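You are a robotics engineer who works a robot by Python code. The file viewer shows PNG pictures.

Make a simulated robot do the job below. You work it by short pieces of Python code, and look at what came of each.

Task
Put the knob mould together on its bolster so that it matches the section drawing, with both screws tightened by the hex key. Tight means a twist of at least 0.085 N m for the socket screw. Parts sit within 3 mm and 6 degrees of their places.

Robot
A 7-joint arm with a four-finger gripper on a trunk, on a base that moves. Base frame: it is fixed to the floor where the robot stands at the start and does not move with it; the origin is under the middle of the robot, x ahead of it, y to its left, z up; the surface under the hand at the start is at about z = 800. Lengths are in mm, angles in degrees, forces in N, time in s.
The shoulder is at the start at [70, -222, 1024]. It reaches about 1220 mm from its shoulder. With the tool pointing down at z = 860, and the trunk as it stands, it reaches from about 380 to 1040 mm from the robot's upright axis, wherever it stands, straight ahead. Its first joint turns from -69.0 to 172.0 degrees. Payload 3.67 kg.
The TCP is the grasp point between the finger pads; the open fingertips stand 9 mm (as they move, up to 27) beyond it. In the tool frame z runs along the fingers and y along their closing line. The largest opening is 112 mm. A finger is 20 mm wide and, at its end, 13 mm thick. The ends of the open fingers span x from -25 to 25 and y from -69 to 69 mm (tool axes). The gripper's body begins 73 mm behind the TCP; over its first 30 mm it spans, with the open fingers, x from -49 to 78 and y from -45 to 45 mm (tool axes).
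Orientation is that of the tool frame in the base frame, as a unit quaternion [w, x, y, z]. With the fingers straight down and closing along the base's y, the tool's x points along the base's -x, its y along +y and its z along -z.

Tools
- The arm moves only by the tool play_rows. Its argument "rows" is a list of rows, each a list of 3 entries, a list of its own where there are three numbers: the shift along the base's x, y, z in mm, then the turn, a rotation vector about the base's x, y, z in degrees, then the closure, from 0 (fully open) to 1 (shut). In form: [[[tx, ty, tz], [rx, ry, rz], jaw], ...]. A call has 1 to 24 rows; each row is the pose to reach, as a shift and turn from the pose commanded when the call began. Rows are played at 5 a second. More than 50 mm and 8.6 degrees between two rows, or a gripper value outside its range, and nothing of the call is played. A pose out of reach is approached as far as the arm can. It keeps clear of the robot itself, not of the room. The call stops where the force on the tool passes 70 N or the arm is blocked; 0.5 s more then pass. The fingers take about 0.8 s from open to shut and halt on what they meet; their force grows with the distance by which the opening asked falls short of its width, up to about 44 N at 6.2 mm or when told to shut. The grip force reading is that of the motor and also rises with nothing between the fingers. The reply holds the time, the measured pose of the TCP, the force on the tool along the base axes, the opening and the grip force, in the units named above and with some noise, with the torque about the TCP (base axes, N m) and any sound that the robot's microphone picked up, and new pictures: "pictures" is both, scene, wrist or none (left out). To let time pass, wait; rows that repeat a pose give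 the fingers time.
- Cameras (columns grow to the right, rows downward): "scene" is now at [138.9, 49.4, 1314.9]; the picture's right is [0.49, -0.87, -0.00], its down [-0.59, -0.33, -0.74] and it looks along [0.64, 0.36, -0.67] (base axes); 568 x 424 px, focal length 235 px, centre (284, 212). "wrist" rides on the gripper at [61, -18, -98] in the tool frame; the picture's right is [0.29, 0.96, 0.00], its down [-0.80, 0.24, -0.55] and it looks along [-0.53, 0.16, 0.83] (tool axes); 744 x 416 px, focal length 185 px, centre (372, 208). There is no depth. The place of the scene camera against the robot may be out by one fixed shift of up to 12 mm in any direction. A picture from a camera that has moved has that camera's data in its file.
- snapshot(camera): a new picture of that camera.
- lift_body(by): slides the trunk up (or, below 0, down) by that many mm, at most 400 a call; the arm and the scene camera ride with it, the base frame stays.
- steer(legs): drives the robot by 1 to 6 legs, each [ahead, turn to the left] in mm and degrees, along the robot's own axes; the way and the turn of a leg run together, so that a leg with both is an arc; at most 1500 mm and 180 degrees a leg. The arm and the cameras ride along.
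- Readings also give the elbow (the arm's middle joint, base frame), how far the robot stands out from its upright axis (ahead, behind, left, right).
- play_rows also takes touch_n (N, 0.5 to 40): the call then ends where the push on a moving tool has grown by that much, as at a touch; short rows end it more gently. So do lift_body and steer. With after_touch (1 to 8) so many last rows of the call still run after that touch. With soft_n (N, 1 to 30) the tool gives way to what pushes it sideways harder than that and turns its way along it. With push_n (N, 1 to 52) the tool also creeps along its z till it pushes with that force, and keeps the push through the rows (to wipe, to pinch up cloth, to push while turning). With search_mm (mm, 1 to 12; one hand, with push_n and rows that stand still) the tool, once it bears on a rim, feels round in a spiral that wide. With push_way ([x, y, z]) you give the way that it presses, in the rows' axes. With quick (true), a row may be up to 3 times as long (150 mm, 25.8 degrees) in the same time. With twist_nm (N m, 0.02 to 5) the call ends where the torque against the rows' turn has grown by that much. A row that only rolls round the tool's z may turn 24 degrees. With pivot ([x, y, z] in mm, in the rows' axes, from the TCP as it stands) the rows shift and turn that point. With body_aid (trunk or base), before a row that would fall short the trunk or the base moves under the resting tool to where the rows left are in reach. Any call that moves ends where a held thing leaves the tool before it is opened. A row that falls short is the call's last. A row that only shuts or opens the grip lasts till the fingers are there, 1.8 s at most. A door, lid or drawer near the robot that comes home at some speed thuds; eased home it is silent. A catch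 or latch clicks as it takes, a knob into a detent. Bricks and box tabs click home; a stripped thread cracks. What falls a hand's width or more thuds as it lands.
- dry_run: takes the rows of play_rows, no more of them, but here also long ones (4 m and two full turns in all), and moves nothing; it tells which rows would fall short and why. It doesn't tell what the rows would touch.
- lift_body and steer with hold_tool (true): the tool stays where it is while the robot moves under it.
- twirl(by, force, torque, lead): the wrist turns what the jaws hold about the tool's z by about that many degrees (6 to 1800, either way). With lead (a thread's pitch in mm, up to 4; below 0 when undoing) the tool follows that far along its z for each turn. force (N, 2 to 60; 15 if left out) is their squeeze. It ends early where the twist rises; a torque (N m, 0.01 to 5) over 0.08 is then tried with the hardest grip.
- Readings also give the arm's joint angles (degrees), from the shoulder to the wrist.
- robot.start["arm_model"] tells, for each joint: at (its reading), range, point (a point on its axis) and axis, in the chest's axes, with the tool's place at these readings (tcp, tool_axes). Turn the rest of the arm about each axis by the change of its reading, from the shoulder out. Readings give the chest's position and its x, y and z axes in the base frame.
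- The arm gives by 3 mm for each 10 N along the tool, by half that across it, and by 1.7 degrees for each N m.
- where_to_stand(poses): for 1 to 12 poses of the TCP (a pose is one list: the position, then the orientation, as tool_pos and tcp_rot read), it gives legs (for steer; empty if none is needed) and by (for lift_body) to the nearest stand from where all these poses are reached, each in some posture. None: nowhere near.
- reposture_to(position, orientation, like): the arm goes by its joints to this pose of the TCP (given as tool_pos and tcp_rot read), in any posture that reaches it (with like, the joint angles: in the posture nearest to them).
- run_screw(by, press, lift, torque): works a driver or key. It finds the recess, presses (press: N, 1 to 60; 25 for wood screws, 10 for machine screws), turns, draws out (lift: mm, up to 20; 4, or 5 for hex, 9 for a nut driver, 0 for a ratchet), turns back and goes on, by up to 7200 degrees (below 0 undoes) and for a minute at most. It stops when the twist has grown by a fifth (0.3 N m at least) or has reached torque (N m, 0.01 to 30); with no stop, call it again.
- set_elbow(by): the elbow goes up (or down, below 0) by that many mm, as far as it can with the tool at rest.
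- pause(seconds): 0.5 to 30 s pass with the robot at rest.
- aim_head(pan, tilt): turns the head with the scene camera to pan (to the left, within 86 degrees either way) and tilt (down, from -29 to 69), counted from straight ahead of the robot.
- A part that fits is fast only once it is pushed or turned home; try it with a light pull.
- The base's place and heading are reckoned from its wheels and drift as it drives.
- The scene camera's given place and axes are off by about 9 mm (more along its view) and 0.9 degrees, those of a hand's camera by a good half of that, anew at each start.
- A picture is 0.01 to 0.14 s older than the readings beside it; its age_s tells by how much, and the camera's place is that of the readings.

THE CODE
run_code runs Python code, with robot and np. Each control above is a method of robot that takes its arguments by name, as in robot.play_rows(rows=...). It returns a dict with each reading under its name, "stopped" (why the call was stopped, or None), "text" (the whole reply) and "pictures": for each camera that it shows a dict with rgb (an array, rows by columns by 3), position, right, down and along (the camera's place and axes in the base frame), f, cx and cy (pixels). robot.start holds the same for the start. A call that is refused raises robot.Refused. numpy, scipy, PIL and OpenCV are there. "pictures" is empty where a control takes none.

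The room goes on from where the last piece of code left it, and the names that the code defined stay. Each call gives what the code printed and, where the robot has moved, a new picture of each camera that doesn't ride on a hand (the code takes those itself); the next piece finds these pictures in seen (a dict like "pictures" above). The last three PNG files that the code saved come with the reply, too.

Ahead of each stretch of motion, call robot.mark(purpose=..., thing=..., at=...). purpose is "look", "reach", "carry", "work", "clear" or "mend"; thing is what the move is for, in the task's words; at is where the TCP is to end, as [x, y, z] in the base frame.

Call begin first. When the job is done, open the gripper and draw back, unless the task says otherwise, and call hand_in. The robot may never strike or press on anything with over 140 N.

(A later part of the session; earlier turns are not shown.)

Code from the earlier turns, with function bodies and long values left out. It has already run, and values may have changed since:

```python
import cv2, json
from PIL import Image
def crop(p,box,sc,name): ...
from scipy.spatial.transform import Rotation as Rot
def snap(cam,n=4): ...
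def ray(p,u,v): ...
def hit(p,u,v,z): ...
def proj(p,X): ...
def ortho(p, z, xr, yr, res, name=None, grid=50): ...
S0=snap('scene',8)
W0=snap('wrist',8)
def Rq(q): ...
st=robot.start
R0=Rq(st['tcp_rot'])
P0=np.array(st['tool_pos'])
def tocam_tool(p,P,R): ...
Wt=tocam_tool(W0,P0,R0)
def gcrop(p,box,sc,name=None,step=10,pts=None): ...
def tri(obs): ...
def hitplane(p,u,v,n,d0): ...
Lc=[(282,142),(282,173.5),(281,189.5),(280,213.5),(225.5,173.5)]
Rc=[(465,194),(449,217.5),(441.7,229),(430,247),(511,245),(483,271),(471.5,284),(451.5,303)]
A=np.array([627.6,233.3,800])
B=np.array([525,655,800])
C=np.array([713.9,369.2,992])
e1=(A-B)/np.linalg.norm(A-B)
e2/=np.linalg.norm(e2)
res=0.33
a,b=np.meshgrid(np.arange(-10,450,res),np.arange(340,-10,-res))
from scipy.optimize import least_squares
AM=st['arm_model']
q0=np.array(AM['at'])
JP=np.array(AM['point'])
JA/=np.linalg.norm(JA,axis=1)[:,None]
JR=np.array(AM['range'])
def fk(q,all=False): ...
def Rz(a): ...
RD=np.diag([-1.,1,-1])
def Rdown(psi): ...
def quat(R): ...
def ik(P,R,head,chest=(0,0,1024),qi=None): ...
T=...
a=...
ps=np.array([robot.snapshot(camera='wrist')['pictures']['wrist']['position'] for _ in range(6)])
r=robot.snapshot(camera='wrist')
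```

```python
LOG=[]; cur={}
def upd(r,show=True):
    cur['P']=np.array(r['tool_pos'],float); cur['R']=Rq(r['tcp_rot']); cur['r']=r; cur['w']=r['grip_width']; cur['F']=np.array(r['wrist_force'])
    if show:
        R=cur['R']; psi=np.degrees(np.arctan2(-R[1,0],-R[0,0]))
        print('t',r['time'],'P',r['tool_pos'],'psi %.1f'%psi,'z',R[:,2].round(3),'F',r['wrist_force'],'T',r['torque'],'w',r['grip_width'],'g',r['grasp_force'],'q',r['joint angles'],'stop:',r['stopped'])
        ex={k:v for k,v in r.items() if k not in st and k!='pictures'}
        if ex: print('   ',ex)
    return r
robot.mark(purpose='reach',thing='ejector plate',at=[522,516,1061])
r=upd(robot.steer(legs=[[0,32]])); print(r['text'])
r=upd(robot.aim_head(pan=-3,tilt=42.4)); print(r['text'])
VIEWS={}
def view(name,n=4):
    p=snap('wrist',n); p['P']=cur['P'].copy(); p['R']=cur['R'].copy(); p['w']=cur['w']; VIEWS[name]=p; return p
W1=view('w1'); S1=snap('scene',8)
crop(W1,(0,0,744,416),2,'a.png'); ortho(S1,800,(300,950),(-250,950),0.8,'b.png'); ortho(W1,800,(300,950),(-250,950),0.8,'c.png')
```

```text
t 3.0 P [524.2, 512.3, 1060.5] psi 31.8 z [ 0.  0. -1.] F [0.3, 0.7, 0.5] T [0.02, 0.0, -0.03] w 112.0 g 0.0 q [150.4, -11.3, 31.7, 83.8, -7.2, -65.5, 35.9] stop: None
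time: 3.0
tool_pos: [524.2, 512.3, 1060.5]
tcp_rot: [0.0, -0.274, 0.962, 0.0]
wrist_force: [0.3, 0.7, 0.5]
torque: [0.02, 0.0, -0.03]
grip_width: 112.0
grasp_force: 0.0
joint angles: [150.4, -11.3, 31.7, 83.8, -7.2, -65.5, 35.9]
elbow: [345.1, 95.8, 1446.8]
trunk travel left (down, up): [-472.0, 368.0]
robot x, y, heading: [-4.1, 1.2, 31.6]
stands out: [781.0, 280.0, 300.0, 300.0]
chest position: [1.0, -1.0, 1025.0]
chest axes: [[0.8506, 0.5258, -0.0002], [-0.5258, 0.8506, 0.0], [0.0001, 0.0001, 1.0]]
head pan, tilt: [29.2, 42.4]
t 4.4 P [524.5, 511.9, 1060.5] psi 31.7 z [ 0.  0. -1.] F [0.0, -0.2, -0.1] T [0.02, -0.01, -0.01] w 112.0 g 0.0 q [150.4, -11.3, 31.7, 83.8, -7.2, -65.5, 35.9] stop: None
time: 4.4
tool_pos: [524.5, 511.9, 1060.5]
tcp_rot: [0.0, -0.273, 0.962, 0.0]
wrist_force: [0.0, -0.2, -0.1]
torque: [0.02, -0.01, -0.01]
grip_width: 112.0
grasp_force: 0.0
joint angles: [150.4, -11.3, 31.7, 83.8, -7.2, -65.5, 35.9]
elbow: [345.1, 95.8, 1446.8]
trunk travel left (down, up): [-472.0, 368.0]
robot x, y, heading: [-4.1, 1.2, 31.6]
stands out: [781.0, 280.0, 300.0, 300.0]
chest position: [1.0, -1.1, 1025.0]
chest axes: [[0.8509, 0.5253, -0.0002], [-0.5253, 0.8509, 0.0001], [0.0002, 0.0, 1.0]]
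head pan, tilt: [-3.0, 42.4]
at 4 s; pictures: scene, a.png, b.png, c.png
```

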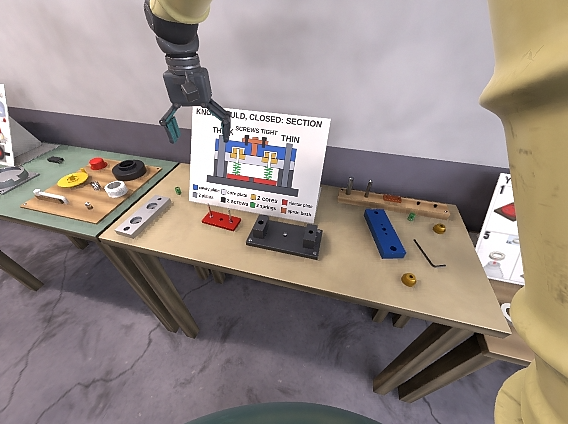

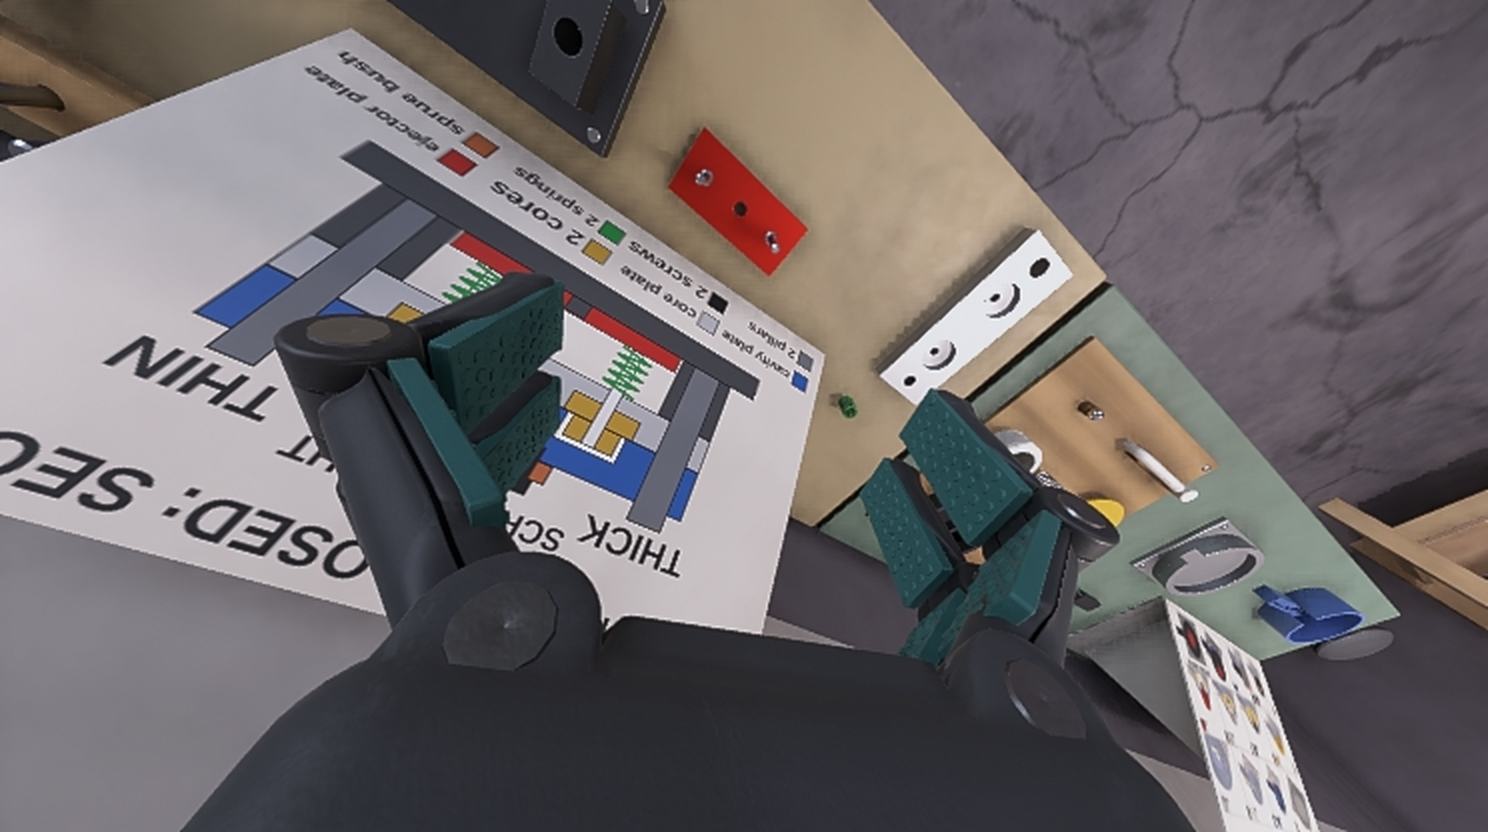

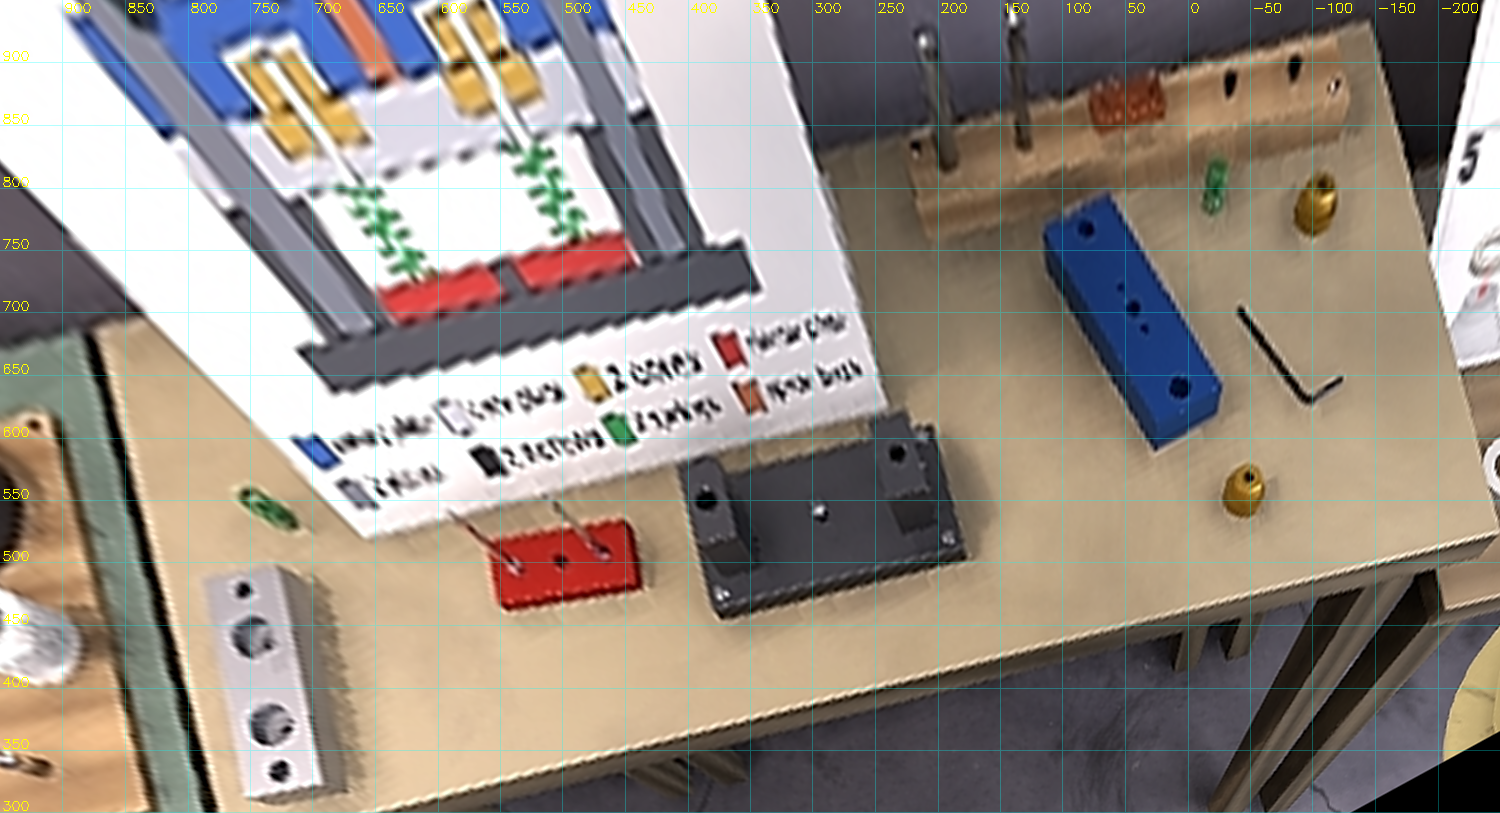

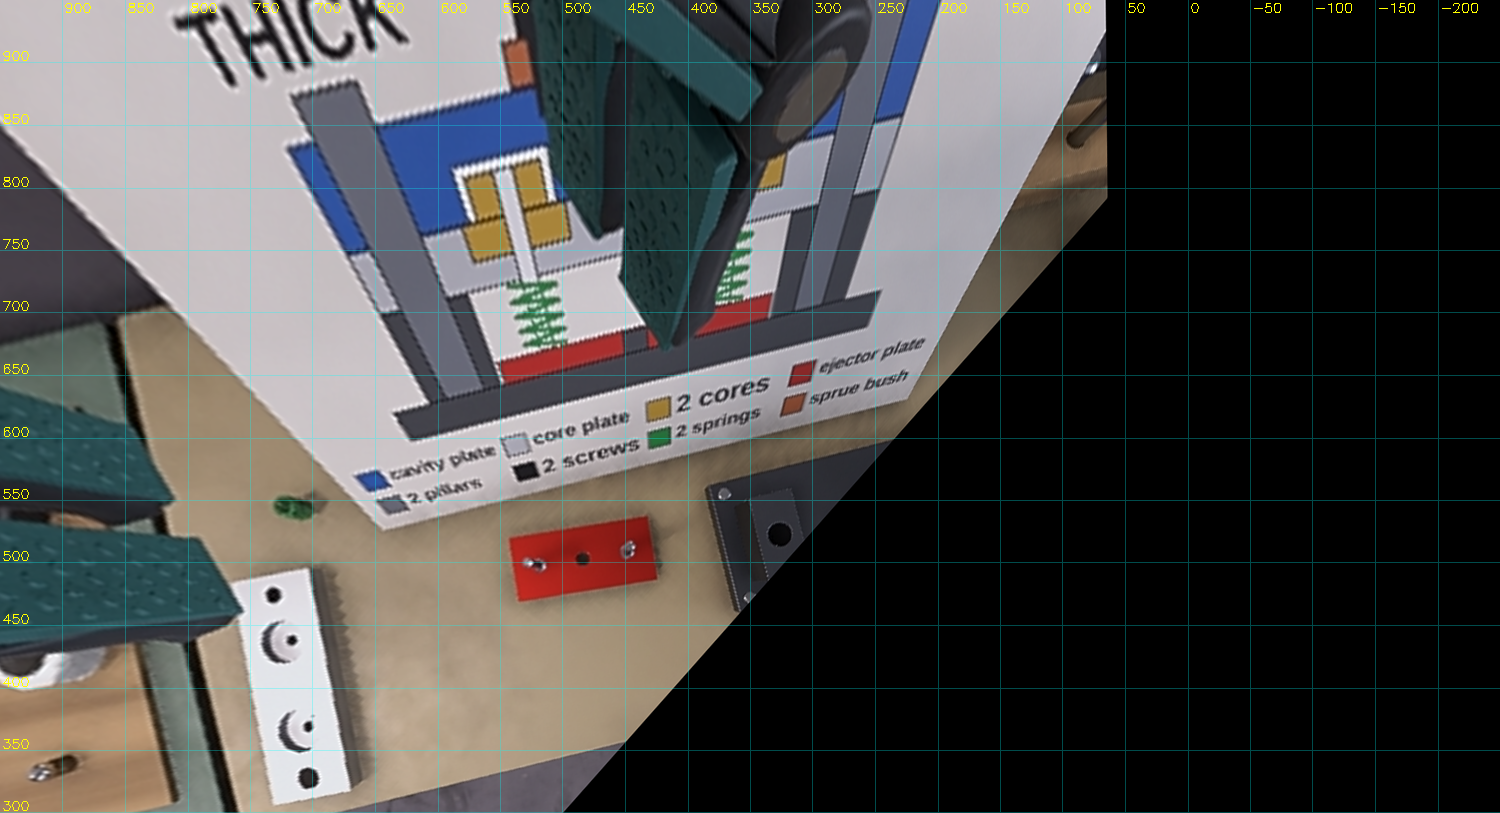

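```python
from scipy.spatial.transform import Slerp
from scipy.ndimage import gaussian_filter1d
cur['jaw']=0.0
def J(w): return float(np.clip(1-w/112,0,1))
def mkrows(wps,v=40,wv=7.5,blend=0.6,P0=None,R0=None,acc=2.0):
    P0=cur['P'] if P0 is None else P0; R0=cur['R'] if R0 is None else R0
    Ps=[P0];Rs=[R0];Js=[cur['jaw']]
    for P,R,j in wps:
        Ps.append(np.array(P,float)); Rs.append(Rs[-1] if R is None else (Rdown(R) if np.isscalar(R) else R)); Js.append(Js[-1] if j is None else j)
    s=[0]
    for i in range(1,len(Ps)):
        s.append(s[-1]+max(np.linalg.norm(Ps[i]-Ps[i-1])/v,np.degrees(Rot.from_matrix(Rs[i]@Rs[i-1].T).magnitude())/wv,1e-3))
    s=np.array(s); L=s[-1]; N=600; ss=np.linspace(0,L,N)
    Q=Slerp(s,Rot.from_matrix(Rs))(np.clip(ss,0,L)).as_quat()
    for i in range(1,N):
        if Q[i]@Q[i-1]<0: Q[i]*=-1
    D=np.c_[np.stack([np.interp(ss,s,np.array(Ps)[:,k]) for k in range(3)],1),Q]
    if blend and len(wps)>1:
        E=np.r_[2*D[0]-D[:0:-1],D,2*D[-1]-D[-2::-1]]; D=gaussian_filter1d(E,blend*0.5/L*N,axis=0,mode='nearest')[N-1:2*N-1]
    Jd=np.interp(ss,s,Js)
    n=int(np.ceil(L+min(acc,max(L,1)))); n=max(n,2)
    t=np.linspace(0,n,2001); ta=min(acc,n/2); vel=np.clip(np.minimum(t,n-t)/ta,0,1); c=np.cumsum(vel); c/=c[-1]
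    out=[]
    for k in range(1,n+1):
        i=int(round(np.interp(k,t,c)*(N-1))); out.append((D[i,:3],Rot.from_quat(D[i,3:]).as_matrix(),float(Jd[i])))
    out[-1]=(Ps[-1],Rs[-1],Js[-1]); return out
def rel(poses,P0=None,R0=None):
    P0=cur['P'] if P0 is None else P0; R0=cur['R'] if R0 is None else R0
    return [[(P-P0).round(3).tolist(),np.degrees(Rot.from_matrix(R@R0.T).as_rotvec()).round(3).tolist(),round(j,4)] for P,R,j in poses]
CAMT=[]
def camR(p):
    M=np.stack([p['right'],p['down'],p['along']],1); U,_,Vt=np.linalg.svd(M); return U@Vt
def refine():
    # steady tool pose from the hand camera's reported pose
    p=robot.snapshot(camera='wrist')['pictures']['wrist']; C=camR(p); r=cur['r']
    CAMT.append((C.T@(np.array(r['tool_pos'])-p['position']),C.T@Rq(r['tcp_rot'])))
    t=np.mean([a for a,b in CAMT],0); Rm=Rot.from_matrix([b for a,b in CAMT]).mean().as_matrix()
    cur['P']=p['position']+C@t; cur['R']=C@Rm
def play(rows,**kw):
    r=robot.play_rows(rows=rows,**kw); upd(r); cur['jaw']=rows[-1][2]; refine(); return r
def go(wps,v=40,wv=7.5,blend=0.6,dry=False,acc=2.0,**kw):
    poses=mkrows(wps,v,wv,blend,acc=acc)
    if dry:
        idx=np.unique(np.linspace(0,len(poses)-1,24).round().astype(int)); print(len(poses),robot.dry_run(rows=rel([poses[i] for i in idx]))['text']); return
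    P0,R0=cur['P'],cur['R']
    while poses:
        ch,poses=poses[:24],poses[24:]
        r=play(rel(ch,P0,R0),**kw); P0,R0=ch[-1][:2]
        if r['stopped']: break
    print('   err',(cur['P']-P0).round(2),np.degrees(Rot.from_matrix(cur['R']@R0.T).as_rotvec()).round(2)); return r
CAMT.append((camR(W0).T@(P0-W0['position']),camR(W0).T@R0)); refine()
print(tri([(W0,1257/2,92/2),(W1,741/2,209/2)]))
wp=[((501,484,905),99,J(76))]
go(wp,dry=True)
robot.mark(purpose='reach',thing='ejector plate',at=[501,484,905])
go(wp)
W2=view('w2'); crop(W2,(0,0,744,416),2,'a.png')
```

```text
(array([502.54623388, 484.26543664, 804.67009942]), [array([ 0. , -0.1]), array([-0. ,  0.1])])
11 every row is in reach
t 7.1 P [501.1, 485.1, 905.6] psi 99.1 z [ 0.    -0.003 -1.   ] F [0.0, 0.2, 0.4] T [0.0, 0.01, -0.02] w 76.6 g 0.0 q [138.4, -3.4, 41.3, 96.3, -30.7, -52.7, -12.6] stop: None
    {"joints allow a turn about the tool's z of": [60.0, -180.0]}
   err [ 0.2   0.57 -0.16] [-0.04 -0.01  0.04]
at 7 s; pictures: scene, a.png
```

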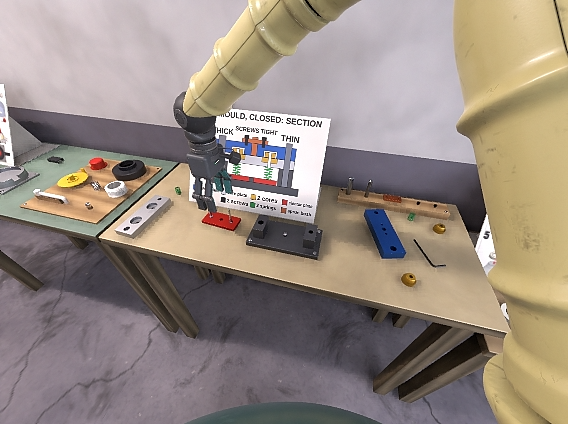

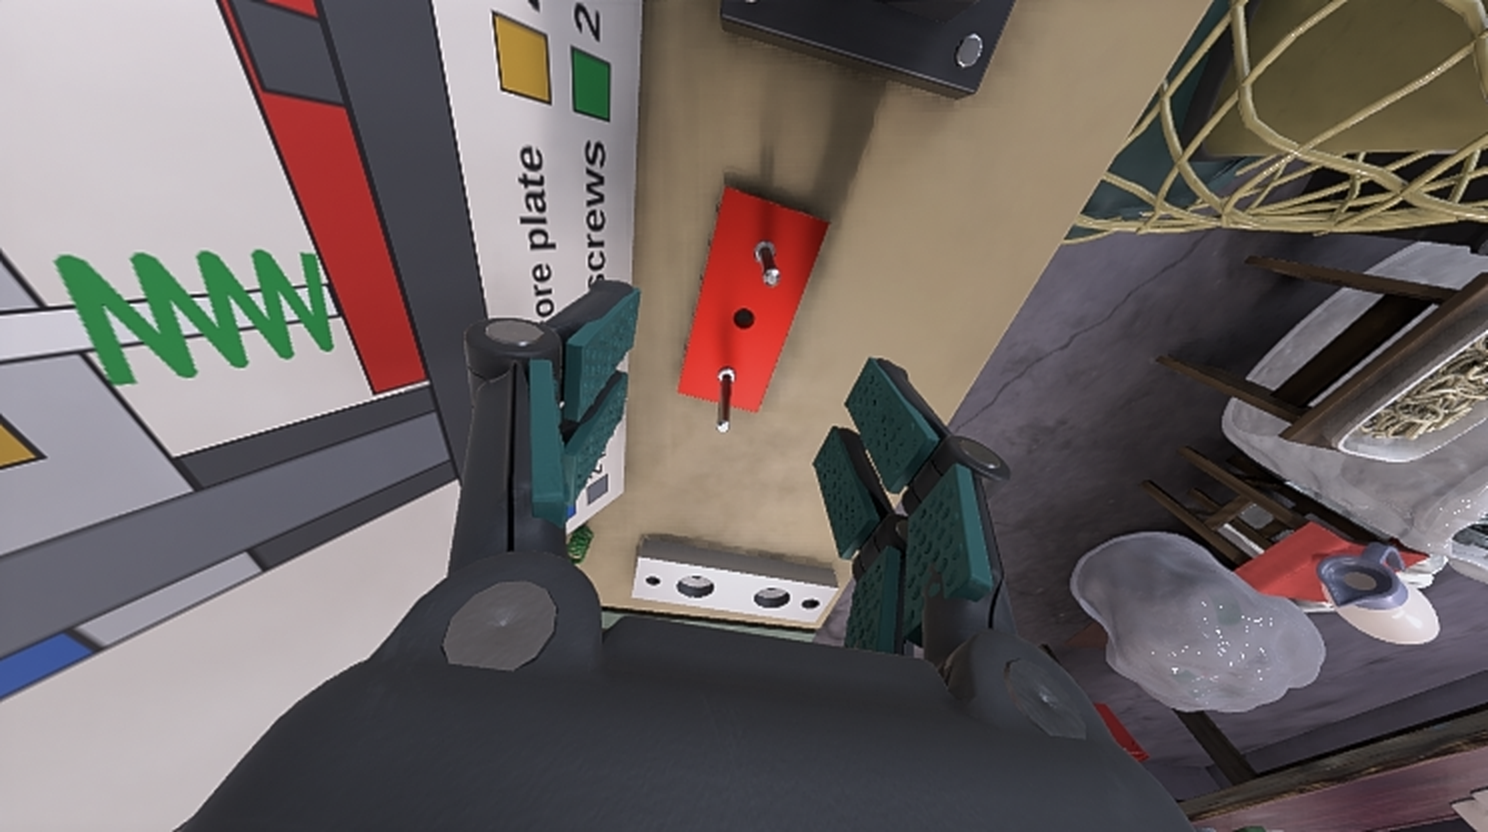

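```python
PAR=dict(cx=0.,cy=0.,cz=0.,rx=0.,ry=0.,rz=0.,df=0.,k1=0.,ox=0.,oy=0.,oa=0.)
W0['P']=P0;W0['R']=R0;W0['w']=112;W0['odo']=True;VIEWS['w0']=W0
def cal(p,G=None):
    G=PAR if G is None else G
    if isinstance(p,str): p=VIEWS[p]
    if 'C' not in p: p['C']=camR(p)
    C=p['C']; q=dict(p); pos=p['position']+C@np.array([G['cx'],G['cy'],G['cz']])
    C=C@Rot.from_rotvec(np.radians([G['rx'],G['ry'],G['rz']])).as_matrix()
    if p.get('odo'):
        Z=Rz(G['oa']); pos=Z@pos+[G['ox'],G['oy'],0]; C=Z@C
    q['position']=pos; q['right'],q['down'],q['along']=C.T; q['f']=p['f']+G['df']; return q
PTS={'ejA':{'w2':(725,187),'w1':(668,186),'w0':(1160,124)},'ejB':{'w2':(829,223),'w1':(706,127),'w0':(1220,30)},'ejC':{'w2':(758,412),'w1':(808,231),'w0':(1356,59)},'ejD':{'w2':(678,391),'w1':(771,276),'w0':(1288,147)},
'ejH':{'w2':(744,318),'w1':(741,209),'w0':(1257,92)},'pin1':{'w2':(771,277),'w0':(1309,65)},'pin2':{'w2':(723,426),'w0':(1407,86)},'boltNL':{'w2':(969,49),'w1':(642,6)},'boltFL':{'w1':(594,135),'w0':(1090,117)},
'boardL':{'w1':(825,355),'w2':(623,492),'w0':(1355,201)},'boardR':{'w1':(352,29),'w0':(858,169)},'cpthin':{'w1':(909,381),'w2':(653,580)},'cpthick':{'w1':(1039,267),'w2':(810,603)},'bthick':{'w1':(568,36),'w0':(1141,20)}}
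PRI=dict(cx=4,cy=4,cz=5,rx=.5,ry=.5,rz=.5,df=1,ox=3,oy=3,oa=.5)
def ba(free):
    names=list(PTS); X0=[tri([(cal(v),a/2,b/2) for v,(a,b) in PTS[n].items()])[0] for n in names]
    def f(x):
        G=dict(PAR); G.update(zip(free,x)); X=x[len(free):].reshape(-1,3); cs={v:cal(v,G) for v in VIEWS}
        return np.concatenate([(proj(cs[v],X[i])-np.array(uv)/2)/0.4 for i,n in enumerate(names) for v,uv in PTS[n].items()]+[[G[k]/PRI[k] for k in free]])
    s=least_squares(f,np.r_[[PAR[k] for k in free],np.ravel(X0)],loss='soft_l1'); sd=np.sqrt(np.diag(np.linalg.inv(s.jac.T@s.jac)))
    PAR.update(zip(free,s.x)); print({k:(round(PAR[k],2),round(e,2)) for k,e in zip(free,sd)},'rms',np.sqrt(np.mean(s.fun**2))*.4)
    for n,X in zip(names,s.x[len(free):].reshape(-1,3)): print(n,X.round(1))
ba(['cx','cy','cz','rx','ry','rz','ox','oy','oa'])
Wt=tocam_tool(cal('w2'),W2['P'],W2['R']); print(Wt['position'])
for u,v in Lc: print('L',hitplane(Wt,u,v,[0,1,0],-56).round(1))
for u,v in Rc: print('R',hitplane(Wt,u,v,[0,1,0],56).round(1))
gcrop(W2,(270,80,480,290),5,'a.png')
print(robot.dry_run(rows=[[[0,0,0],[0,0,-a],0.3] for a in (45,90,135,175)])['text'])
```

```text
{'cx': (np.float64(1.36), np.float64(1.19)), 'cy': (np.float64(1.14), np.float64(2.86)), 'cz': (np.float64(1.16), np.float64(4.17)), 'rx': (np.float64(0.66), np.float64(0.32)), 'ry': (np.float64(0.44), np.float64(0.24)), 'rz': (np.float64(0.06), np.float64(0.3)), 'ox': (np.float64(-0.48), np.float64(2.42)), 'oy': (np.float64(-0.26), np.float64(2.45)), 'oa': (np.float64(0.13), np.float64(0.12))} rms 0.2413310668182616
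ejA [531.5 434.9 808.6]
ejB [482.3 427.  811.7]
ejC [464.5 533.7 810.1]
ejD [513.3 542.4 808.4]
ejH [497.8 484.4 810.6]
pin1 [503.4 451.3 862.6]
pin2 [492.2 518.8 862.5]
boltNL [469.3 357.4 818.9]
boltFL [546.8 376.5 816.8]
boardL [520.4 643.1 802.1]
boardR [623.8 232.1 807.3]
cpthin [469.4 719.8 814.4]
cpthick [327.5 695.4 811.9]
bthick [513.2 346.9 851.4]
[ 59.40332501 -16.3717576  -98.17756939]
L [ 21.1 -56.    8.1]
L [  0.9 -56.   10.1]
L [-10.4 -56.    9.6]
L [-30.2 -56.    9.7]
L [ 22.2 -56.  -39.3]
R [23.5 56.   3.1]
R [ 4.2 56.   3.7]
R [-6.1 56.   3.5]
R [-24.4  56.    3.5]
R [ 23.6  56.  -41.7]
R [  4.9  56.  -40.7]
R [ -5.   56.  -41.1]
R [-24.   56.  -40.4]
every row is in reach
at 7 s; pictures: scene, a.png
```

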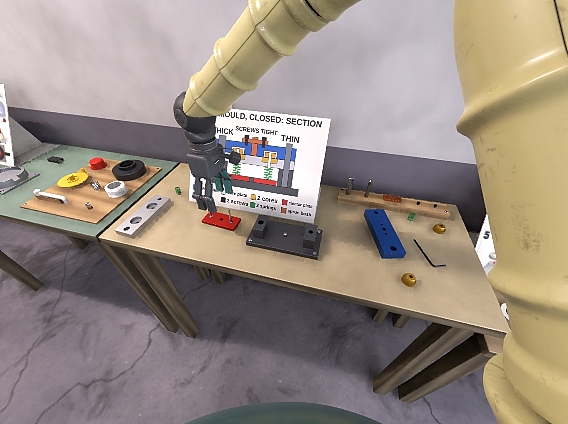

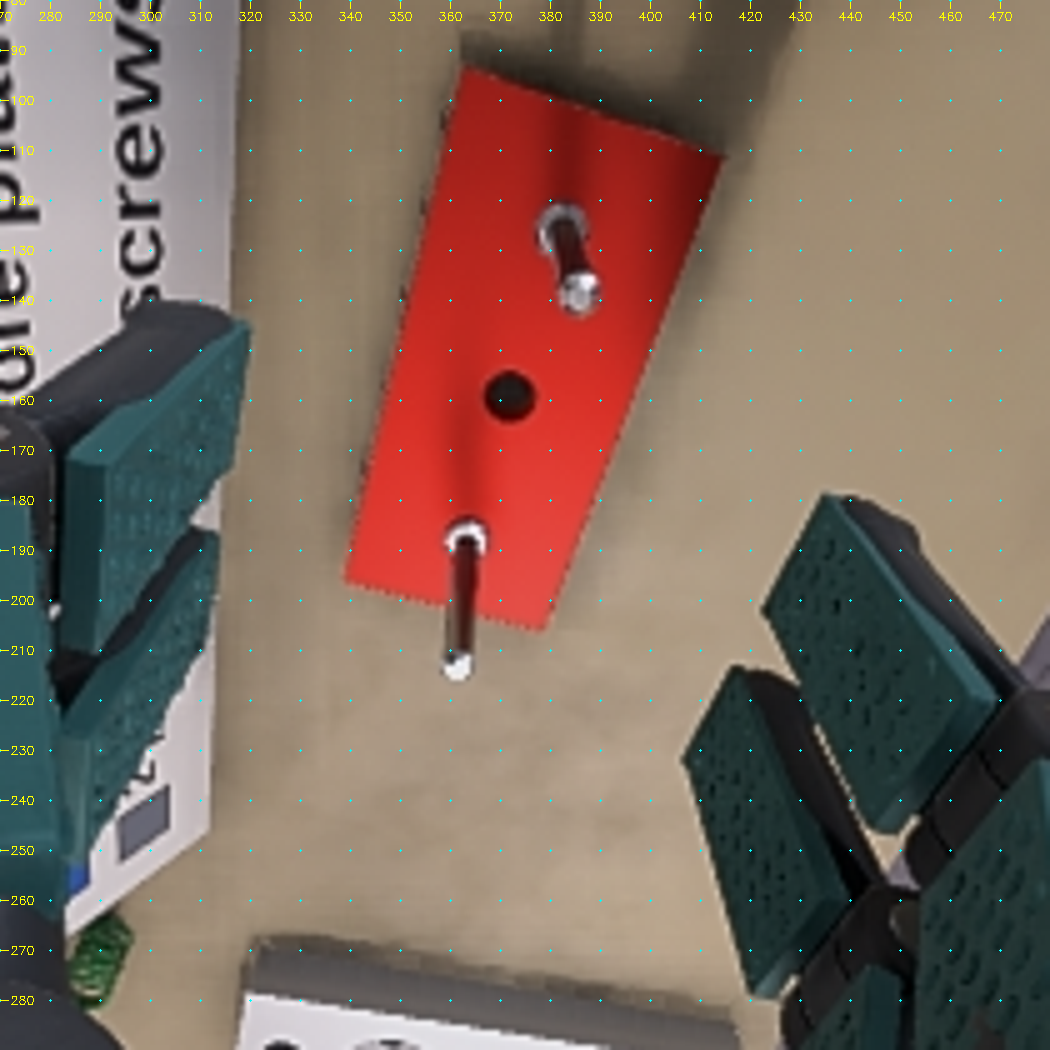

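```python
from scipy.ndimage import map_coordinates
def proj(p,X):
    D=np.asarray(X,float)-p['position']; a=D@p['along']; x=(D@p['right'])/a; y=(D@p['down'])/a
    k=1+p.get('k1',0)*(x*x+y*y)
    return np.stack([p['cx']+p['f']*x*k,p['cy']+p['f']*y*k],-1)
def ray(p,u,v):
    x0=(u-p['cx'])/p['f']; y0=(v-p['cy'])/p['f']; x,y=x0,y0
    for _ in range(8): k=1+p.get('k1',0)*(x*x+y*y); x,y=x0/k,y0/k
    d=p['along']+p['right']*x+p['down']*y; return d/np.linalg.norm(d)
_cal0=cal
def cal(p,G=None):
    G=PAR if G is None else G; q=_cal0(p,G); q['k1']=G['k1']; return q
def edges(rgb,uv,nr,w=3,thr=6):
    s=np.arange(-w-1.5,w+1.51,0.25); tg=np.c_[-nr[:,1],nr[:,0]]; pr=0
    for o in (-0.7,0,0.7):
        Q=uv[:,None]+s[None,:,None]*nr[:,None]+o*tg[:,None]
        pr=pr+np.stack([map_coordinates(rgb[...,c].astype(float),[Q[...,1]-.5,Q[...,0]-.5],order=1,mode='nearest') for c in range(3)],-1)/3
    g=np.linalg.norm(gaussian_filter1d(pr,2.0,axis=1,order=1,mode='nearest'),axis=-1)*4
    gw=g*(np.abs(s)<=w+.01)*(1-0.4*(s/(w+1.5))**2); i=gw.argmax(1); ar=np.arange(len(uv))
    for _ in range(2): i=np.clip(i+(g[ar,i+1]>g[ar,i]).astype(int)-(g[ar,i-1]>g[ar,i]).astype(int),1,len(s)-2)
    a,b,c=g[ar,i-1],g[ar,i],g[ar,i+1]; d=s[i]+0.25*np.clip(0.5*(a-c)/(a-2*b+c-1e-9),-1,1)
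    ok=(b>thr)&(b>=a)&(b>=c)&(np.abs(d)<w)&(uv[:,0]>3)&(uv[:,1]>3)&(uv[:,0]<rgb.shape[1]-3)&(uv[:,1]<rgb.shape[0]-3)
    return uv+d[:,None]*nr,ok,d
def straight(p,a,b,w=4):
    a=np.array(a)/2;b=np.array(b)/2;t=np.linspace(0,1,80); uv=a+t[:,None]*(b-a); e=(b-a)/np.linalg.norm(b-a); nr=np.tile([-e[1],e[0]],(80,1))
    E,ok,d=edges(p['rgb'],uv,nr,w); s=least_squares(lambda c:np.polyval(c,2*t[ok]-1)-d[ok],[0,0,0],loss='cauchy',f_scale=.2); print(ok.sum(),s.x.round(2),np.median(abs(s.fun)).round(2),'n',nr[0].round(2))
straight(W1,(872,3),(1103,272)); straight(W2,(1203,3),(955,408)); straight(W1,(5,158),(348,30)); straight(W0,(1080,593),(1485,602)); straight(W0,(865,170),(1350,200)); straight(W1,(5,517),(380,614))
```

```text
79 [ 0.09 -0.4   0.11] 0.04 n [-0.76  0.65]
76 [-0.02  1.28 -2.58] 0.03 n [-0.85 -0.52]
79 [-0.01 -0.74  0.42] 0.06 n [0.35 0.94]
79 [ 0.13  0.42 -0.47] 0.15 n [-0.02  1.  ]
79 [ 0.02  0.23 -0.48] 0.13 n [-0.06  1.  ]
79 [-0.04  0.44 -0.28] 0.08 n [-0.25  0.97]
at 7 s; pictures: none, as the robot has not moved
```

```python
# objects: pose keys <o>_x,_y,_z,_a (+_p,_q tilts); features in local frame
def val(G,e): return e if not isinstance(e,str) else (G[e] if e in G else eval(e,{},G))
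def opose(G,o,v=None):
    R=Rz(G[o+'_a'])
    if o+'_p' in G: R=Rot.from_rotvec(np.radians([G[o+'_p'],G[o+'_q'],0])).as_matrix()@R
    t=np.array([G[o+'_x'],G[o+'_y'],G[o+'_z']])
    if o.startswith('h'):   # held: frame that is the world's when psi=0
        M=v['R']@RD; return M@R,v['P']+M@t
    return R,t+[0,0,G['tz']]
def fpts(G,o,ft,t,v):
    R,T_=opose(G,o,v)
    if ft[0]=='L':
        a=np.array([val(G,e) for e in ft[1]],float);b=np.array([val(G,e) for e in ft[2]],float); X=a+t[:,None]*(b-a)
    elif ft[0]=='C':
        c=np.array([val(G,e) for e in ft[1]],float); X=c+val(G,ft[2])*np.c_[np.cos(2*np.pi*t),np.sin(2*np.pi*t),0*t]
    elif ft[0]=='S':  # silhouette of cylinder a->b radius r side s
        a=np.array([val(G,e) for e in ft[1]],float);b=np.array([val(G,e) for e in ft[2]],float); r=val(G,ft[3]); ax=(b-a)/np.linalg.norm(b-a)
        d=R.T@(v['position']-T_)-a; d-=ax*(d@ax); D=np.linalg.norm(d); d/=D; cs=min(r/D,1)
        X=a+t[:,None]*(b-a)+r*(cs*d+ft[4]*np.sqrt(1-cs*cs)*np.cross(ax,d))
    return X@R.T+T_
def rect(L,W,z,x0=0):
    c=[(f'{x0}+({a})*{L}/2',f'({b})*{W}/2',z) for a,b in ((1,1),(-1,1),(-1,-1),(1,-1))]
    return [('L',c[i],c[(i+1)%4]) for i in range(4)]  # +y side, -x end, -y side, +x end
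OBS=[]
def add(vn,o,ft,t0=None,t1=None,n=24,wt=1.):
    if t0 is None: t0,t1=((0,1-1/n) if ft[0]=='C' else (.08,.92))
    OBS.append(dict(v=vn,o=o,ft=ft,t0=np.linspace(t0,t1,n),wt=wt))
def extract(sel,w=3,thr=5):
    cs={}
    for ob in sel:
        v=cs.setdefault(ob['v'],None) or cal(ob['v']); cs[ob['v']]=v; t=ob['t0']
        uv=proj(v,fpts(PAR,ob['o'],ob['ft'],t,v)); d=proj(v,fpts(PAR,ob['o'],ob['ft'],t+1e-3,v))-uv; d/=np.linalg.norm(d,axis=1)[:,None]; nr=np.c_[-d[:,1],d[:,0]]
        E,ok,_=edges(v['rgb'],uv,nr,w,thr); ob.update(t=t[ok],E=E[ok],n=nr[ok])
PRIOR={k:(0,s) for k,s in PRI.items()}
def fit(sel,free,show=True,extra=None):
    sel=[o for o in sel if len(o['t'])]; vs={o['v'] for o in sel}
    def f(x,split=False):
        G=dict(PAR); G.update(zip(free,x)); cs={v:cal(v,G) for v in vs}
        rs=[((proj(cs[o['v']],fpts(G,o['o'],o['ft'],o['t'],cs[o['v']]))-o['E'])*o['n']).sum(1) for o in sel]
        if split: return rs
        rs=[o['wt']*np.sign(r)*np.sqrt(np.log1p((r/sc[0])**2))*sc[0]/0.5 for o,r in zip(sel,rs)]
        return np.concatenate(rs+[[(G[k]-PRIOR[k][0])/PRIOR[k][1] if k in PRIOR else (G[k]-PAR[k])/30 for k in free]]+([extra(G)] if extra else []))
    x=np.array([PAR[k] for k in free],float); sc=[0]
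    for s_ in (2,0.3):
        sc[0]=s_; s=least_squares(f,x,method='lm',max_nfev=25*(len(x)+1),ftol=1e-5); x=s.x
    sd=np.sqrt(np.diag(np.linalg.pinv(s.jac.T@s.jac))); rs=f(x,True); PAR.update(zip(free,map(float,x)))
    for o,r in zip(sel,rs): o['res']=r
    if show: print(' '.join(f'{k}={PAR[k]:.2f}({e:.2f})' for k,e in zip(free,sd)),'| mad %.2f'%np.median(abs(np.concatenate(rs))))
def sel(v=None,o=None):
    v=[v] if isinstance(v,str) else v; o=[o] if isinstance(o,str) else o
    return [b for b in OBS if (v is None or b['v'] in v) and (o is None or b['o'] in o)]
def drop(v=None,o=None):
    ids={id(b) for b in sel(v,o)}; OBS[:]=[b for b in OBS if id(b) not in ids]
def overlay(vn,box,sc,name,more=()):
    v=cal(vn); L=[proj(v,fpts(PAR,b['o'],b['ft'],b['t0'],v)) for b in sel(vn)]+[proj(v,np.atleast_2d(X)) for X in more]
    return gcrop(v,box,sc,name,step=20 if sc<5 else 10,pts=L)
def track(s,free,ws=(5,3,1.5)):
    for i,w in enumerate(ws): extract(s,w); fit(s,free,show=i==len(ws)-1)
PAR.update(tz=800.,ej_x=498,ej_y=484.5,ej_z=0,ej_a=99.4,eL=109,eW=50,eH=10,eR=5.2,cp_x=398.5,cp_y=707.6,cp_z=0,cp_a=189.7,pL=178,pW=60,cpH=16,pS=72,cpR1=8.5,cpR2=6.5,cpRk=17.5,pinS=35,pinH=64,pinR=3)
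EJ=rect('eL','eW','eH')+[('C',(0,0,'eH'),'eR')]
CP=rect('pL','pW','cpH')+[('C',('pS',0,'cpH'),'cpR1'),('C',('-pS',0,'cpH'),'cpR2'),('C',('pinS',0,'cpH'),'cpRk'),('C',('-pinS',0,'cpH'),'cpRk')]
for vn in ('w1','w2'):
    for ft in EJ: add(vn,'ej',ft)
for i in (0,3,4): add('w0','ej',EJ[i])
for i in (0,2,3,4,5): add('w1','cp',CP[i])
for i in range(6): add('w2','cp',CP[i])
overlay('w1',(320,50,560,220),5,'a.png'); overlay('w2',(300,80,440,320),5,'b.png')
```

```text
at 7 s; pictures: a.png, b.png
```

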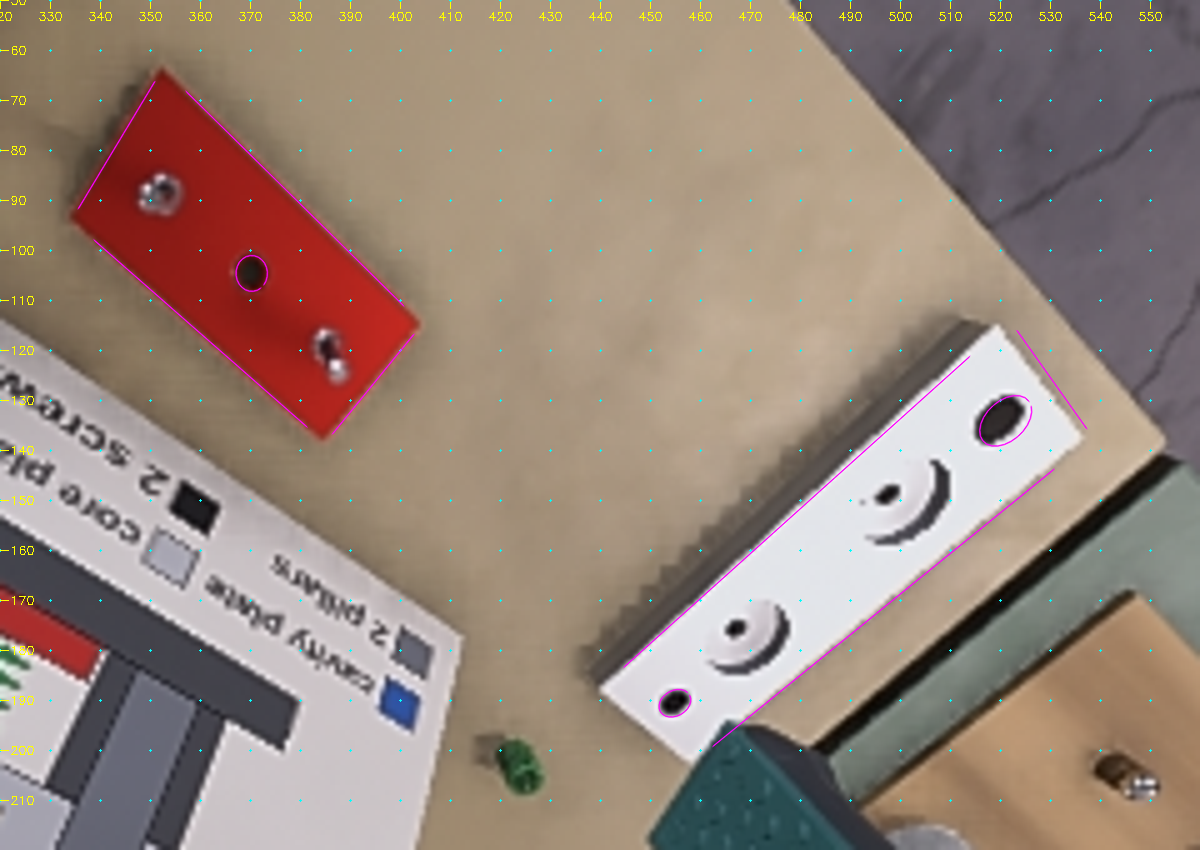

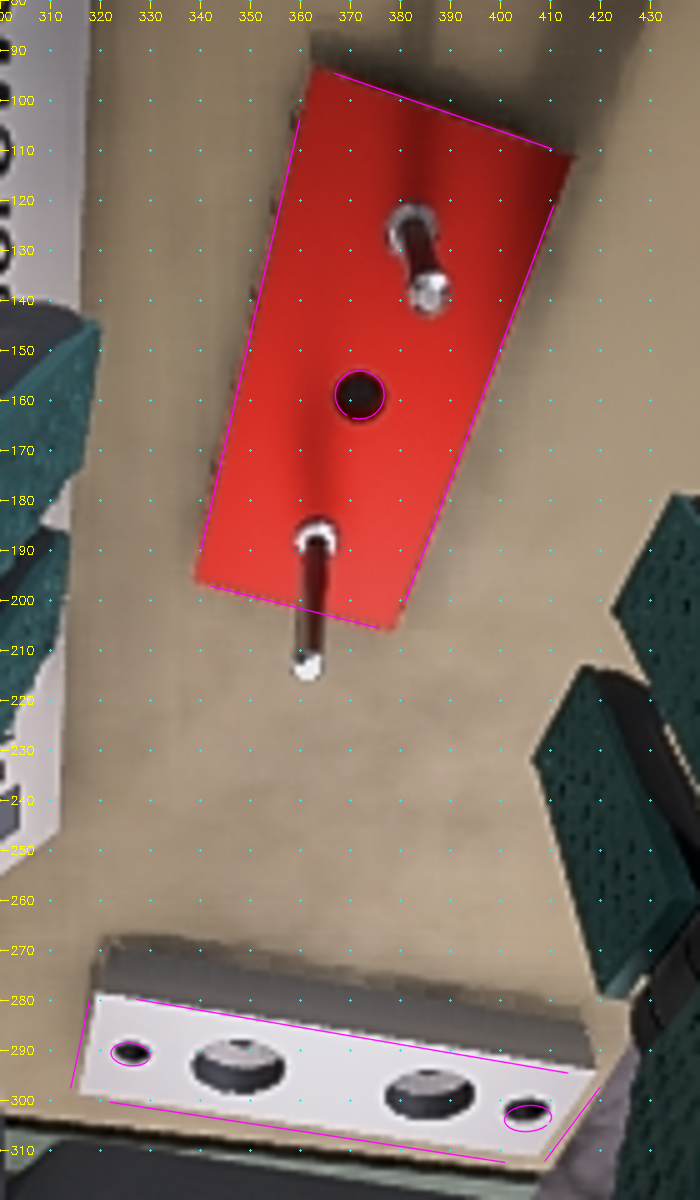

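```python
PAR.update(pW=54,pL=174,cp_x=399.5)
track(sel(o='cp'),['cp_x','cp_y','cp_a','pL','pW','cpH','pS','cpR1','cpR2'],(3,2))
a=hit(cal('w2'),1203/2+2.2+1.1,3/2+2,800); b=hit(cal('w1'),1103/2,272/2,800); print(a,b)
PAR.update(te_x=a[0],te_y=a[1],te_z=0,te_a=np.degrees(np.arctan2(*(b-a)[[1,0]])))
TE=('L',(0,0,0),(1,0,0))
add('w2','te',TE,5,240,40); add('w1','te',TE,130,420,40)
PAR.update(pd1=24.,pd2=5.2,pdz=6.,pdy=56.,pdz2=-40.)
PRIOR.update(pd1=(24.3,.5),pd2=(5.3,.5),pdy=(56,.3),pdz=(7.5,2))
def padres(G):
    Wt=tocam_tool(cal('w2',G),W2['P'],W2['R']); xs=[G['pd1'],G['pd2'],-G['pd2'],-G['pd1']]
    L=np.array([(x,-G['pdy'],G['pdz']) for x in xs]+[(xs[0],-G['pdy'],G['pdz2'])]); R=np.array([(x,G['pdy'],G['pdz']) for x in xs]+[(x,G['pdy'],G['pdz2']) for x in xs])
    return np.r_[(proj(Wt,L)-Lc).ravel(),(proj(Wt,R)-Rc).ravel()]/1.0
CAL=['cx','cy','cz','rx','ry','rz']
free=CAL+['ox','oy','oa','tz','ej_x','ej_y','ej_a','eL','eW','eR','cp_x','cp_y','cp_a','pL','pW','cpH','pS','cpR1','cpR2','te_x','te_a']
for w in (4,2,1.5):
    extract(OBS,w); fit(OBS,free,extra=padres)
fit(OBS,free+['pd1','pd2','pdz','pdy','pdz2'],extra=padres); print(padres(PAR).round(1))
for o in OBS: print(o['v'],o['o'],o['ft'][0],len(o['t']),np.median(o['res']).round(2),np.median(abs(o['res'])).round(2),end=' | ')
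```

```text
cp_x=398.27(0.15) cp_y=708.07(0.30) cp_a=190.73(0.13) pL=173.52(0.28) pW=59.83(0.34) cpH=13.84(0.28) pS=71.48(0.19) cpR1=7.72(0.18) cpR2=5.60(0.20) | mad 0.13
[388.85226542 300.54358965 800.        ] [278.41884904 747.48032258 800.        ]
cx=0.61(0.32) cy=-1.34(0.20) cz=0.69(0.22) rx=0.21(0.05) ry=0.40(0.12) rz=0.20(0.12) ox=-0.59(1.64) oy=-0.39(1.66) oa=0.19(0.17) tz=799.86(0.69) ej_x=498.77(0.21) ej_y=484.21(0.15) ej_a=99.17(0.20) eL=109.01(0.33) eW=50.16(0.20) eR=5.26(0.09) cp_x=400.32(0.81) cp_y=706.77(0.68) cp_a=190.62(0.19) pL=172.87(0.54) pW=60.03(0.36) cpH=16.32(0.57) pS=71.15(0.25) cpR1=7.70(0.17) cpR2=5.60(0.17) te_x=390.58(0.85) te_a=103.95(0.17) | mad 0.12
cx=0.61(0.32) cy=-1.37(0.20) cz=0.67(0.22) rx=0.20(0.05) ry=0.40(0.12) rz=0.21(0.12) ox=-0.57(1.64) oy=-0.39(1.66) oa=0.20(0.17) tz=799.91(0.68) ej_x=498.78(0.21) ej_y=484.20(0.15) ej_a=99.15(0.20) eL=109.00(0.33) eW=50.13(0.20) eR=5.26(0.09) cp_x=400.32(0.81) cp_y=706.86(0.67) cp_a=190.65(0.19) pL=172.89(0.53) pW=59.88(0.34) cpH=16.16(0.54) pS=71.18(0.24) cpR1=7.69(0.17) cpR2=5.62(0.17) te_x=390.61(0.84) te_a=103.95(0.17) | mad 0.10
cx=0.61(0.32) cy=-1.37(0.20) cz=0.67(0.22) rx=0.20(0.05) ry=0.40(0.12) rz=0.21(0.12) ox=-0.58(1.63) oy=-0.41(1.65) oa=0.20(0.17) tz=799.90(0.68) ej_x=498.78(0.21) ej_y=484.20(0.15) ej_a=99.15(0.20) eL=109.00(0.33) eW=50.14(0.20) eR=5.26(0.09) cp_x=400.34(0.81) cp_y=706.85(0.67) cp_a=190.65(0.18) pL=172.88(0.53) pW=59.88(0.34) cpH=16.18(0.54) pS=71.18(0.24) cpR1=7.68(0.17) cpR2=5.62(0.17) te_x=390.60(0.84) te_a=103.94(0.17) | mad 0.11
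cx=0.68(0.33) cy=-2.51(1.04) cz=1.68(1.61) rx=0.12(0.07) ry=0.34(0.12) rz=0.22(0.13) ox=-0.78(1.64) oy=-0.18(1.67) oa=0.23(0.17) tz=798.61(1.99) ej_x=498.96(0.23) ej_y=484.12(0.18) ej_a=99.12(0.20) eL=108.97(0.33) eW=50.10(0.20) eR=5.26(0.09) cp_x=400.88(0.84) cp_y=706.36(0.77) cp_a=190.66(0.19) pL=172.54(0.55) pW=59.82(0.34) cpH=16.73(0.66) pS=71.03(0.26) cpR1=7.67(0.17) cpR2=5.61(0.17) te_x=390.88(0.87) te_a=103.92(0.17) pd1=24.55(0.23) pd2=5.30(0.24) pdz=6.91(1.83) pdy=56.10(0.24) pdz2=-38.19(1.87) | mad 0.10
[-0.1 -1.1 -1.2 -0.2 -0.7 -0.8 -0.5 -0.4  2.   1.4  0.5 -0.6  1.  -0.6
  0.7 -0.6  0.3 -0.2 -0.7 -0.7  0.3  0.9 -0.7  0.6  0.1  1.3]
w1 ej L 24 0.11 0.11 | w1 ej L 24 0.09 0.1 | w1 ej L 24 0.05 0.05 | w1 ej L 24 0.1 0.1 | w1 ej C 24 0.24 0.24 | w2 ej L 24 -0.07 0.07 | w2 ej L 24 -0.25 0.25 | w2 ej L 24 -0.03 0.08 | w2 ej L 22 -0.07 0.14 | w2 ej C 24 -0.14 0.17 | w0 ej L 24 -0.05 0.11 | w0 ej L 23 0.13 0.19 | w0 ej C 24 -0.03 0.16 | w1 cp L 24 -0.06 0.08 | w1 cp L 23 -0.09 0.13 | w1 cp L 24 -0.03 0.08 | w1 cp C 24 -0.03 0.09 | w1 cp C 24 0.03 0.12 | w2 cp L 24 0.12 0.12 | w2 cp L 24 0.07 0.08 | w2 cp L 24 0.09 0.13 | w2 cp L 24 -0.02 0.04 | w2 cp C 24 0.08 0.09 | w2 cp C 24 -0.01 0.04 | w2 te L 40 -0.15 0.2 | w1 te L 36 0.05 0.06 |
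at 7 s; pictures: none, as the robot has not moved
```

```python
Wt=tocam_tool(cal('w2'),W2['P'],W2['R']); print(Wt['position'])
for u,v in [(320,144.5),(316,173),(313.8,187.5),(311.5,210)]: print(hitplane(Wt,u,v,[0,1,0],-38.3).round(1))
for u,v in [(434.5,179),(422,202),(416,213.5),(406,232)]: print(hitplane(Wt,u,v,[0,1,0],38.3).round(1))
print([ (a.round(1)) for a,b in CAMT])
```

```text
[ 61.8401209  -17.81793851 -95.73171224]
[ 25.  -38.3  17.7]
[  6.  -38.3  18. ]
[ -4.9 -38.3  17.6]
[-26.8 -38.3  21.4]
[24.1 38.3 18.5]
[ 4.8 38.3 19. ]
[-5.8 38.3 18.9]
[-25.3  38.3  19.3]
[array([ 1.000e-01, -1.000e+00,  1.159e+02]), array([ -0.2,  -3.6, 118.5]), array([ -0.3,  -1. , 116.7])]
at 7 s; pictures: none, as the robot has not moved
```

```python
for k in ('w0','w1','w2'):
    p=VIEWS[k]; print(k,p['position'],p['right'],p['down'],p['along'],p['P'])
p=robot.snapshot(camera='wrist')['pictures']['wrist']; print(p['position'],cur['r']['tool_pos']); print(cur['r']['text'])
print([Rot.from_matrix(b@CAMT[0][1].T).as_rotvec(degrees=True).round(2) for a,b in CAMT])
print(S1['position'],seen['scene']['position'])
```

```text
w0 [ 655.2  142.6 1158.5] [-0.2896  0.9572 -0.0012] [0.7971 0.2418 0.5532] [ 0.5297  0.1593 -0.8331] [ 715.8  160.9 1061.4]
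w1 [ 483.   465.1 1161.2] [-0.7481  0.6635  0.0018] [0.5536 0.6228 0.5528] [ 0.3657  0.4147 -0.8333] [ 524.5  511.9 1060.5]
w2 [ 528.6  427.7 1003.4] [-9.002e-01 -4.354e-01  3.000e-04] [-0.3628  0.7504  0.5525] [-0.2407  0.4972 -0.8336] [501.20119167 484.56540446 904.83802048]
[ 528.6  427.7 1003.4] [501.1, 485.1, 905.6]
time: 7.1
tool_pos: [501.1, 485.1, 905.6]
tcp_rot: [0.001, 0.761, -0.649, 0.001]
wrist_force: [0.0, 0.2, 0.4]
torque: [0.0, 0.01, -0.02]
grip_width: 76.6
grasp_force: 0.0
joint angles: [138.4, -3.4, 41.3, 96.3, -30.7, -52.7, -12.6]
elbow: [456.9, 86.2, 1392.0]
joints allow a turn about the tool's z of: [60.0, -180.0]
trunk travel left (down, up): [-472.0, 368.0]
robot x, y, heading: [-4.1, 1.2, 31.6]
stands out: [748.0, 280.0, 300.0, 300.0]
chest position: [1.1, -1.1, 1025.0]
chest axes: [[0.8509, 0.5253, -0.0002], [-0.5253, 0.8509, 0.0001], [0.0002, 0.0, 1.0]]
head pan, tilt: [-3.0, 42.4]
[array([0., 0., 0.]), array([ 0.09, -0.07, -0.15]), array([ 0.21,  0.07, -0.08])]
[ 132.    75.  1315.4] [ 132.    74.9 1315.3]
at 7 s; pictures: none, as the robot has not moved
```

```python
def fkw(q,c,A):
    P,R=fk(np.array(q)); A=np.array(A).T; return np.array(c)+A@P,A@R
for k,q,c,A in (('w0',q0,[0.7,-0.4,1023.7],[[1.0,0.0,-0.0002],[0.0,1.0,0.0001],[0.0002,-0.0001,1.0]]),('w1',[150.4,-11.3,31.7,83.8,-7.2,-65.5,35.9],[1.0,-1.1,1025.0],[[0.8509,0.5253,-0.0002],[-0.5253,0.8509,0.0001],[0.0002,0.0,1.0]]),('w2',[138.4,-3.4,41.3,96.3,-30.7,-52.7,-12.6],[1.1,-1.1,1025.0],[[0.8509,0.5253,-0.0002],[-0.5253,0.8509,0.0001],[0.0002,0.0,1.0]])):
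    P,R=fkw(q,c,A); p=VIEWS[k]; print(k,P.round(1),(R.T@(p['position']-P)).round(1),(R.T@camR(p)).T.round(4).tolist())
print(st['pictures'].keys())
```

```text
w0 [ 716.   160.7 1061.5] [ 60.8 -18.1 -97. ] [[0.2892, 0.9573, 0.0014], [-0.7972, 0.2416, -0.5532], [-0.5299, 0.1589, 0.833]]
w1 [ 525.5  511.4 1062.3] [ 60.5 -17.1 -98.9] [[0.2885, 0.9575, -0.0013], [-0.798, 0.2397, -0.5529], [-0.5291, 0.1605, 0.8333]]
w2 [502.2 483.7 906.3] [ 59.5 -17.4 -97. ] [[0.2894, 0.9572, -0.0008], [-0.7973, 0.2406, -0.5535], [-0.5296, 0.1608, 0.8328]]
dict_keys(['scene', 'wrist'])
at 7 s; pictures: none, as the robot has not moved
```

```python
RAW=[]
def refine():
    p=robot.snapshot(camera='wrist')['pictures']['wrist']; C=camR(p); r=cur['r']
    RAW.append((r['time'],np.array(r['tool_pos']),Rq(r['tcp_rot']),p['position'],C))
    CAMT.append((C.T@(np.array(r['tool_pos'])-p['position']),C.T@Rq(r['tcp_rot'])))
    print('   cam in tool',(cur['R'].T@(p['position']-cur['P'])).round(1),Rot.from_matrix(CAMT[-1][1]@CAMT[0][1].T).as_rotvec(degrees=True).round(2))
upd(cur['r'],False)
robot.mark(purpose='reach',thing='ejector plate',at=[498.9,484.1,825.5])
go([((498.9,484.1,880),99.1,J(70)),((498.9,484.1,825.5),99.1,J(64))],v=25)
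W3=view('w3'); crop(W3,(0,0,744,416),2,'a.png')
for ft in EJ: add('w3','ej',ft)
overlay('w3',(270,60,480,280),5,'b.png')
```

```text
t 8.6 P [497.6, 484.3, 824.5] psi 99.1 z [ 0.    -0.003 -1.   ] F [1.5, -0.3, 1.8] T [0.1, -0.04, 0.05] w 64.4 g 0.1 q [134.1, -6.5, 38.0, 97.8, -32.3, -45.5, -11.2] stop: None
    {"joints allow a turn about the tool's z of": [50.0, -180.0]}
   cam in tool [ 61.7 -18.1 -97.8] [ 0.2   0.05 -0.12]
   err [-1.3  0.2 -1. ] [-0.16 -0.01 -0.02]
at 9 s; pictures: scene, a.png, b.png
```

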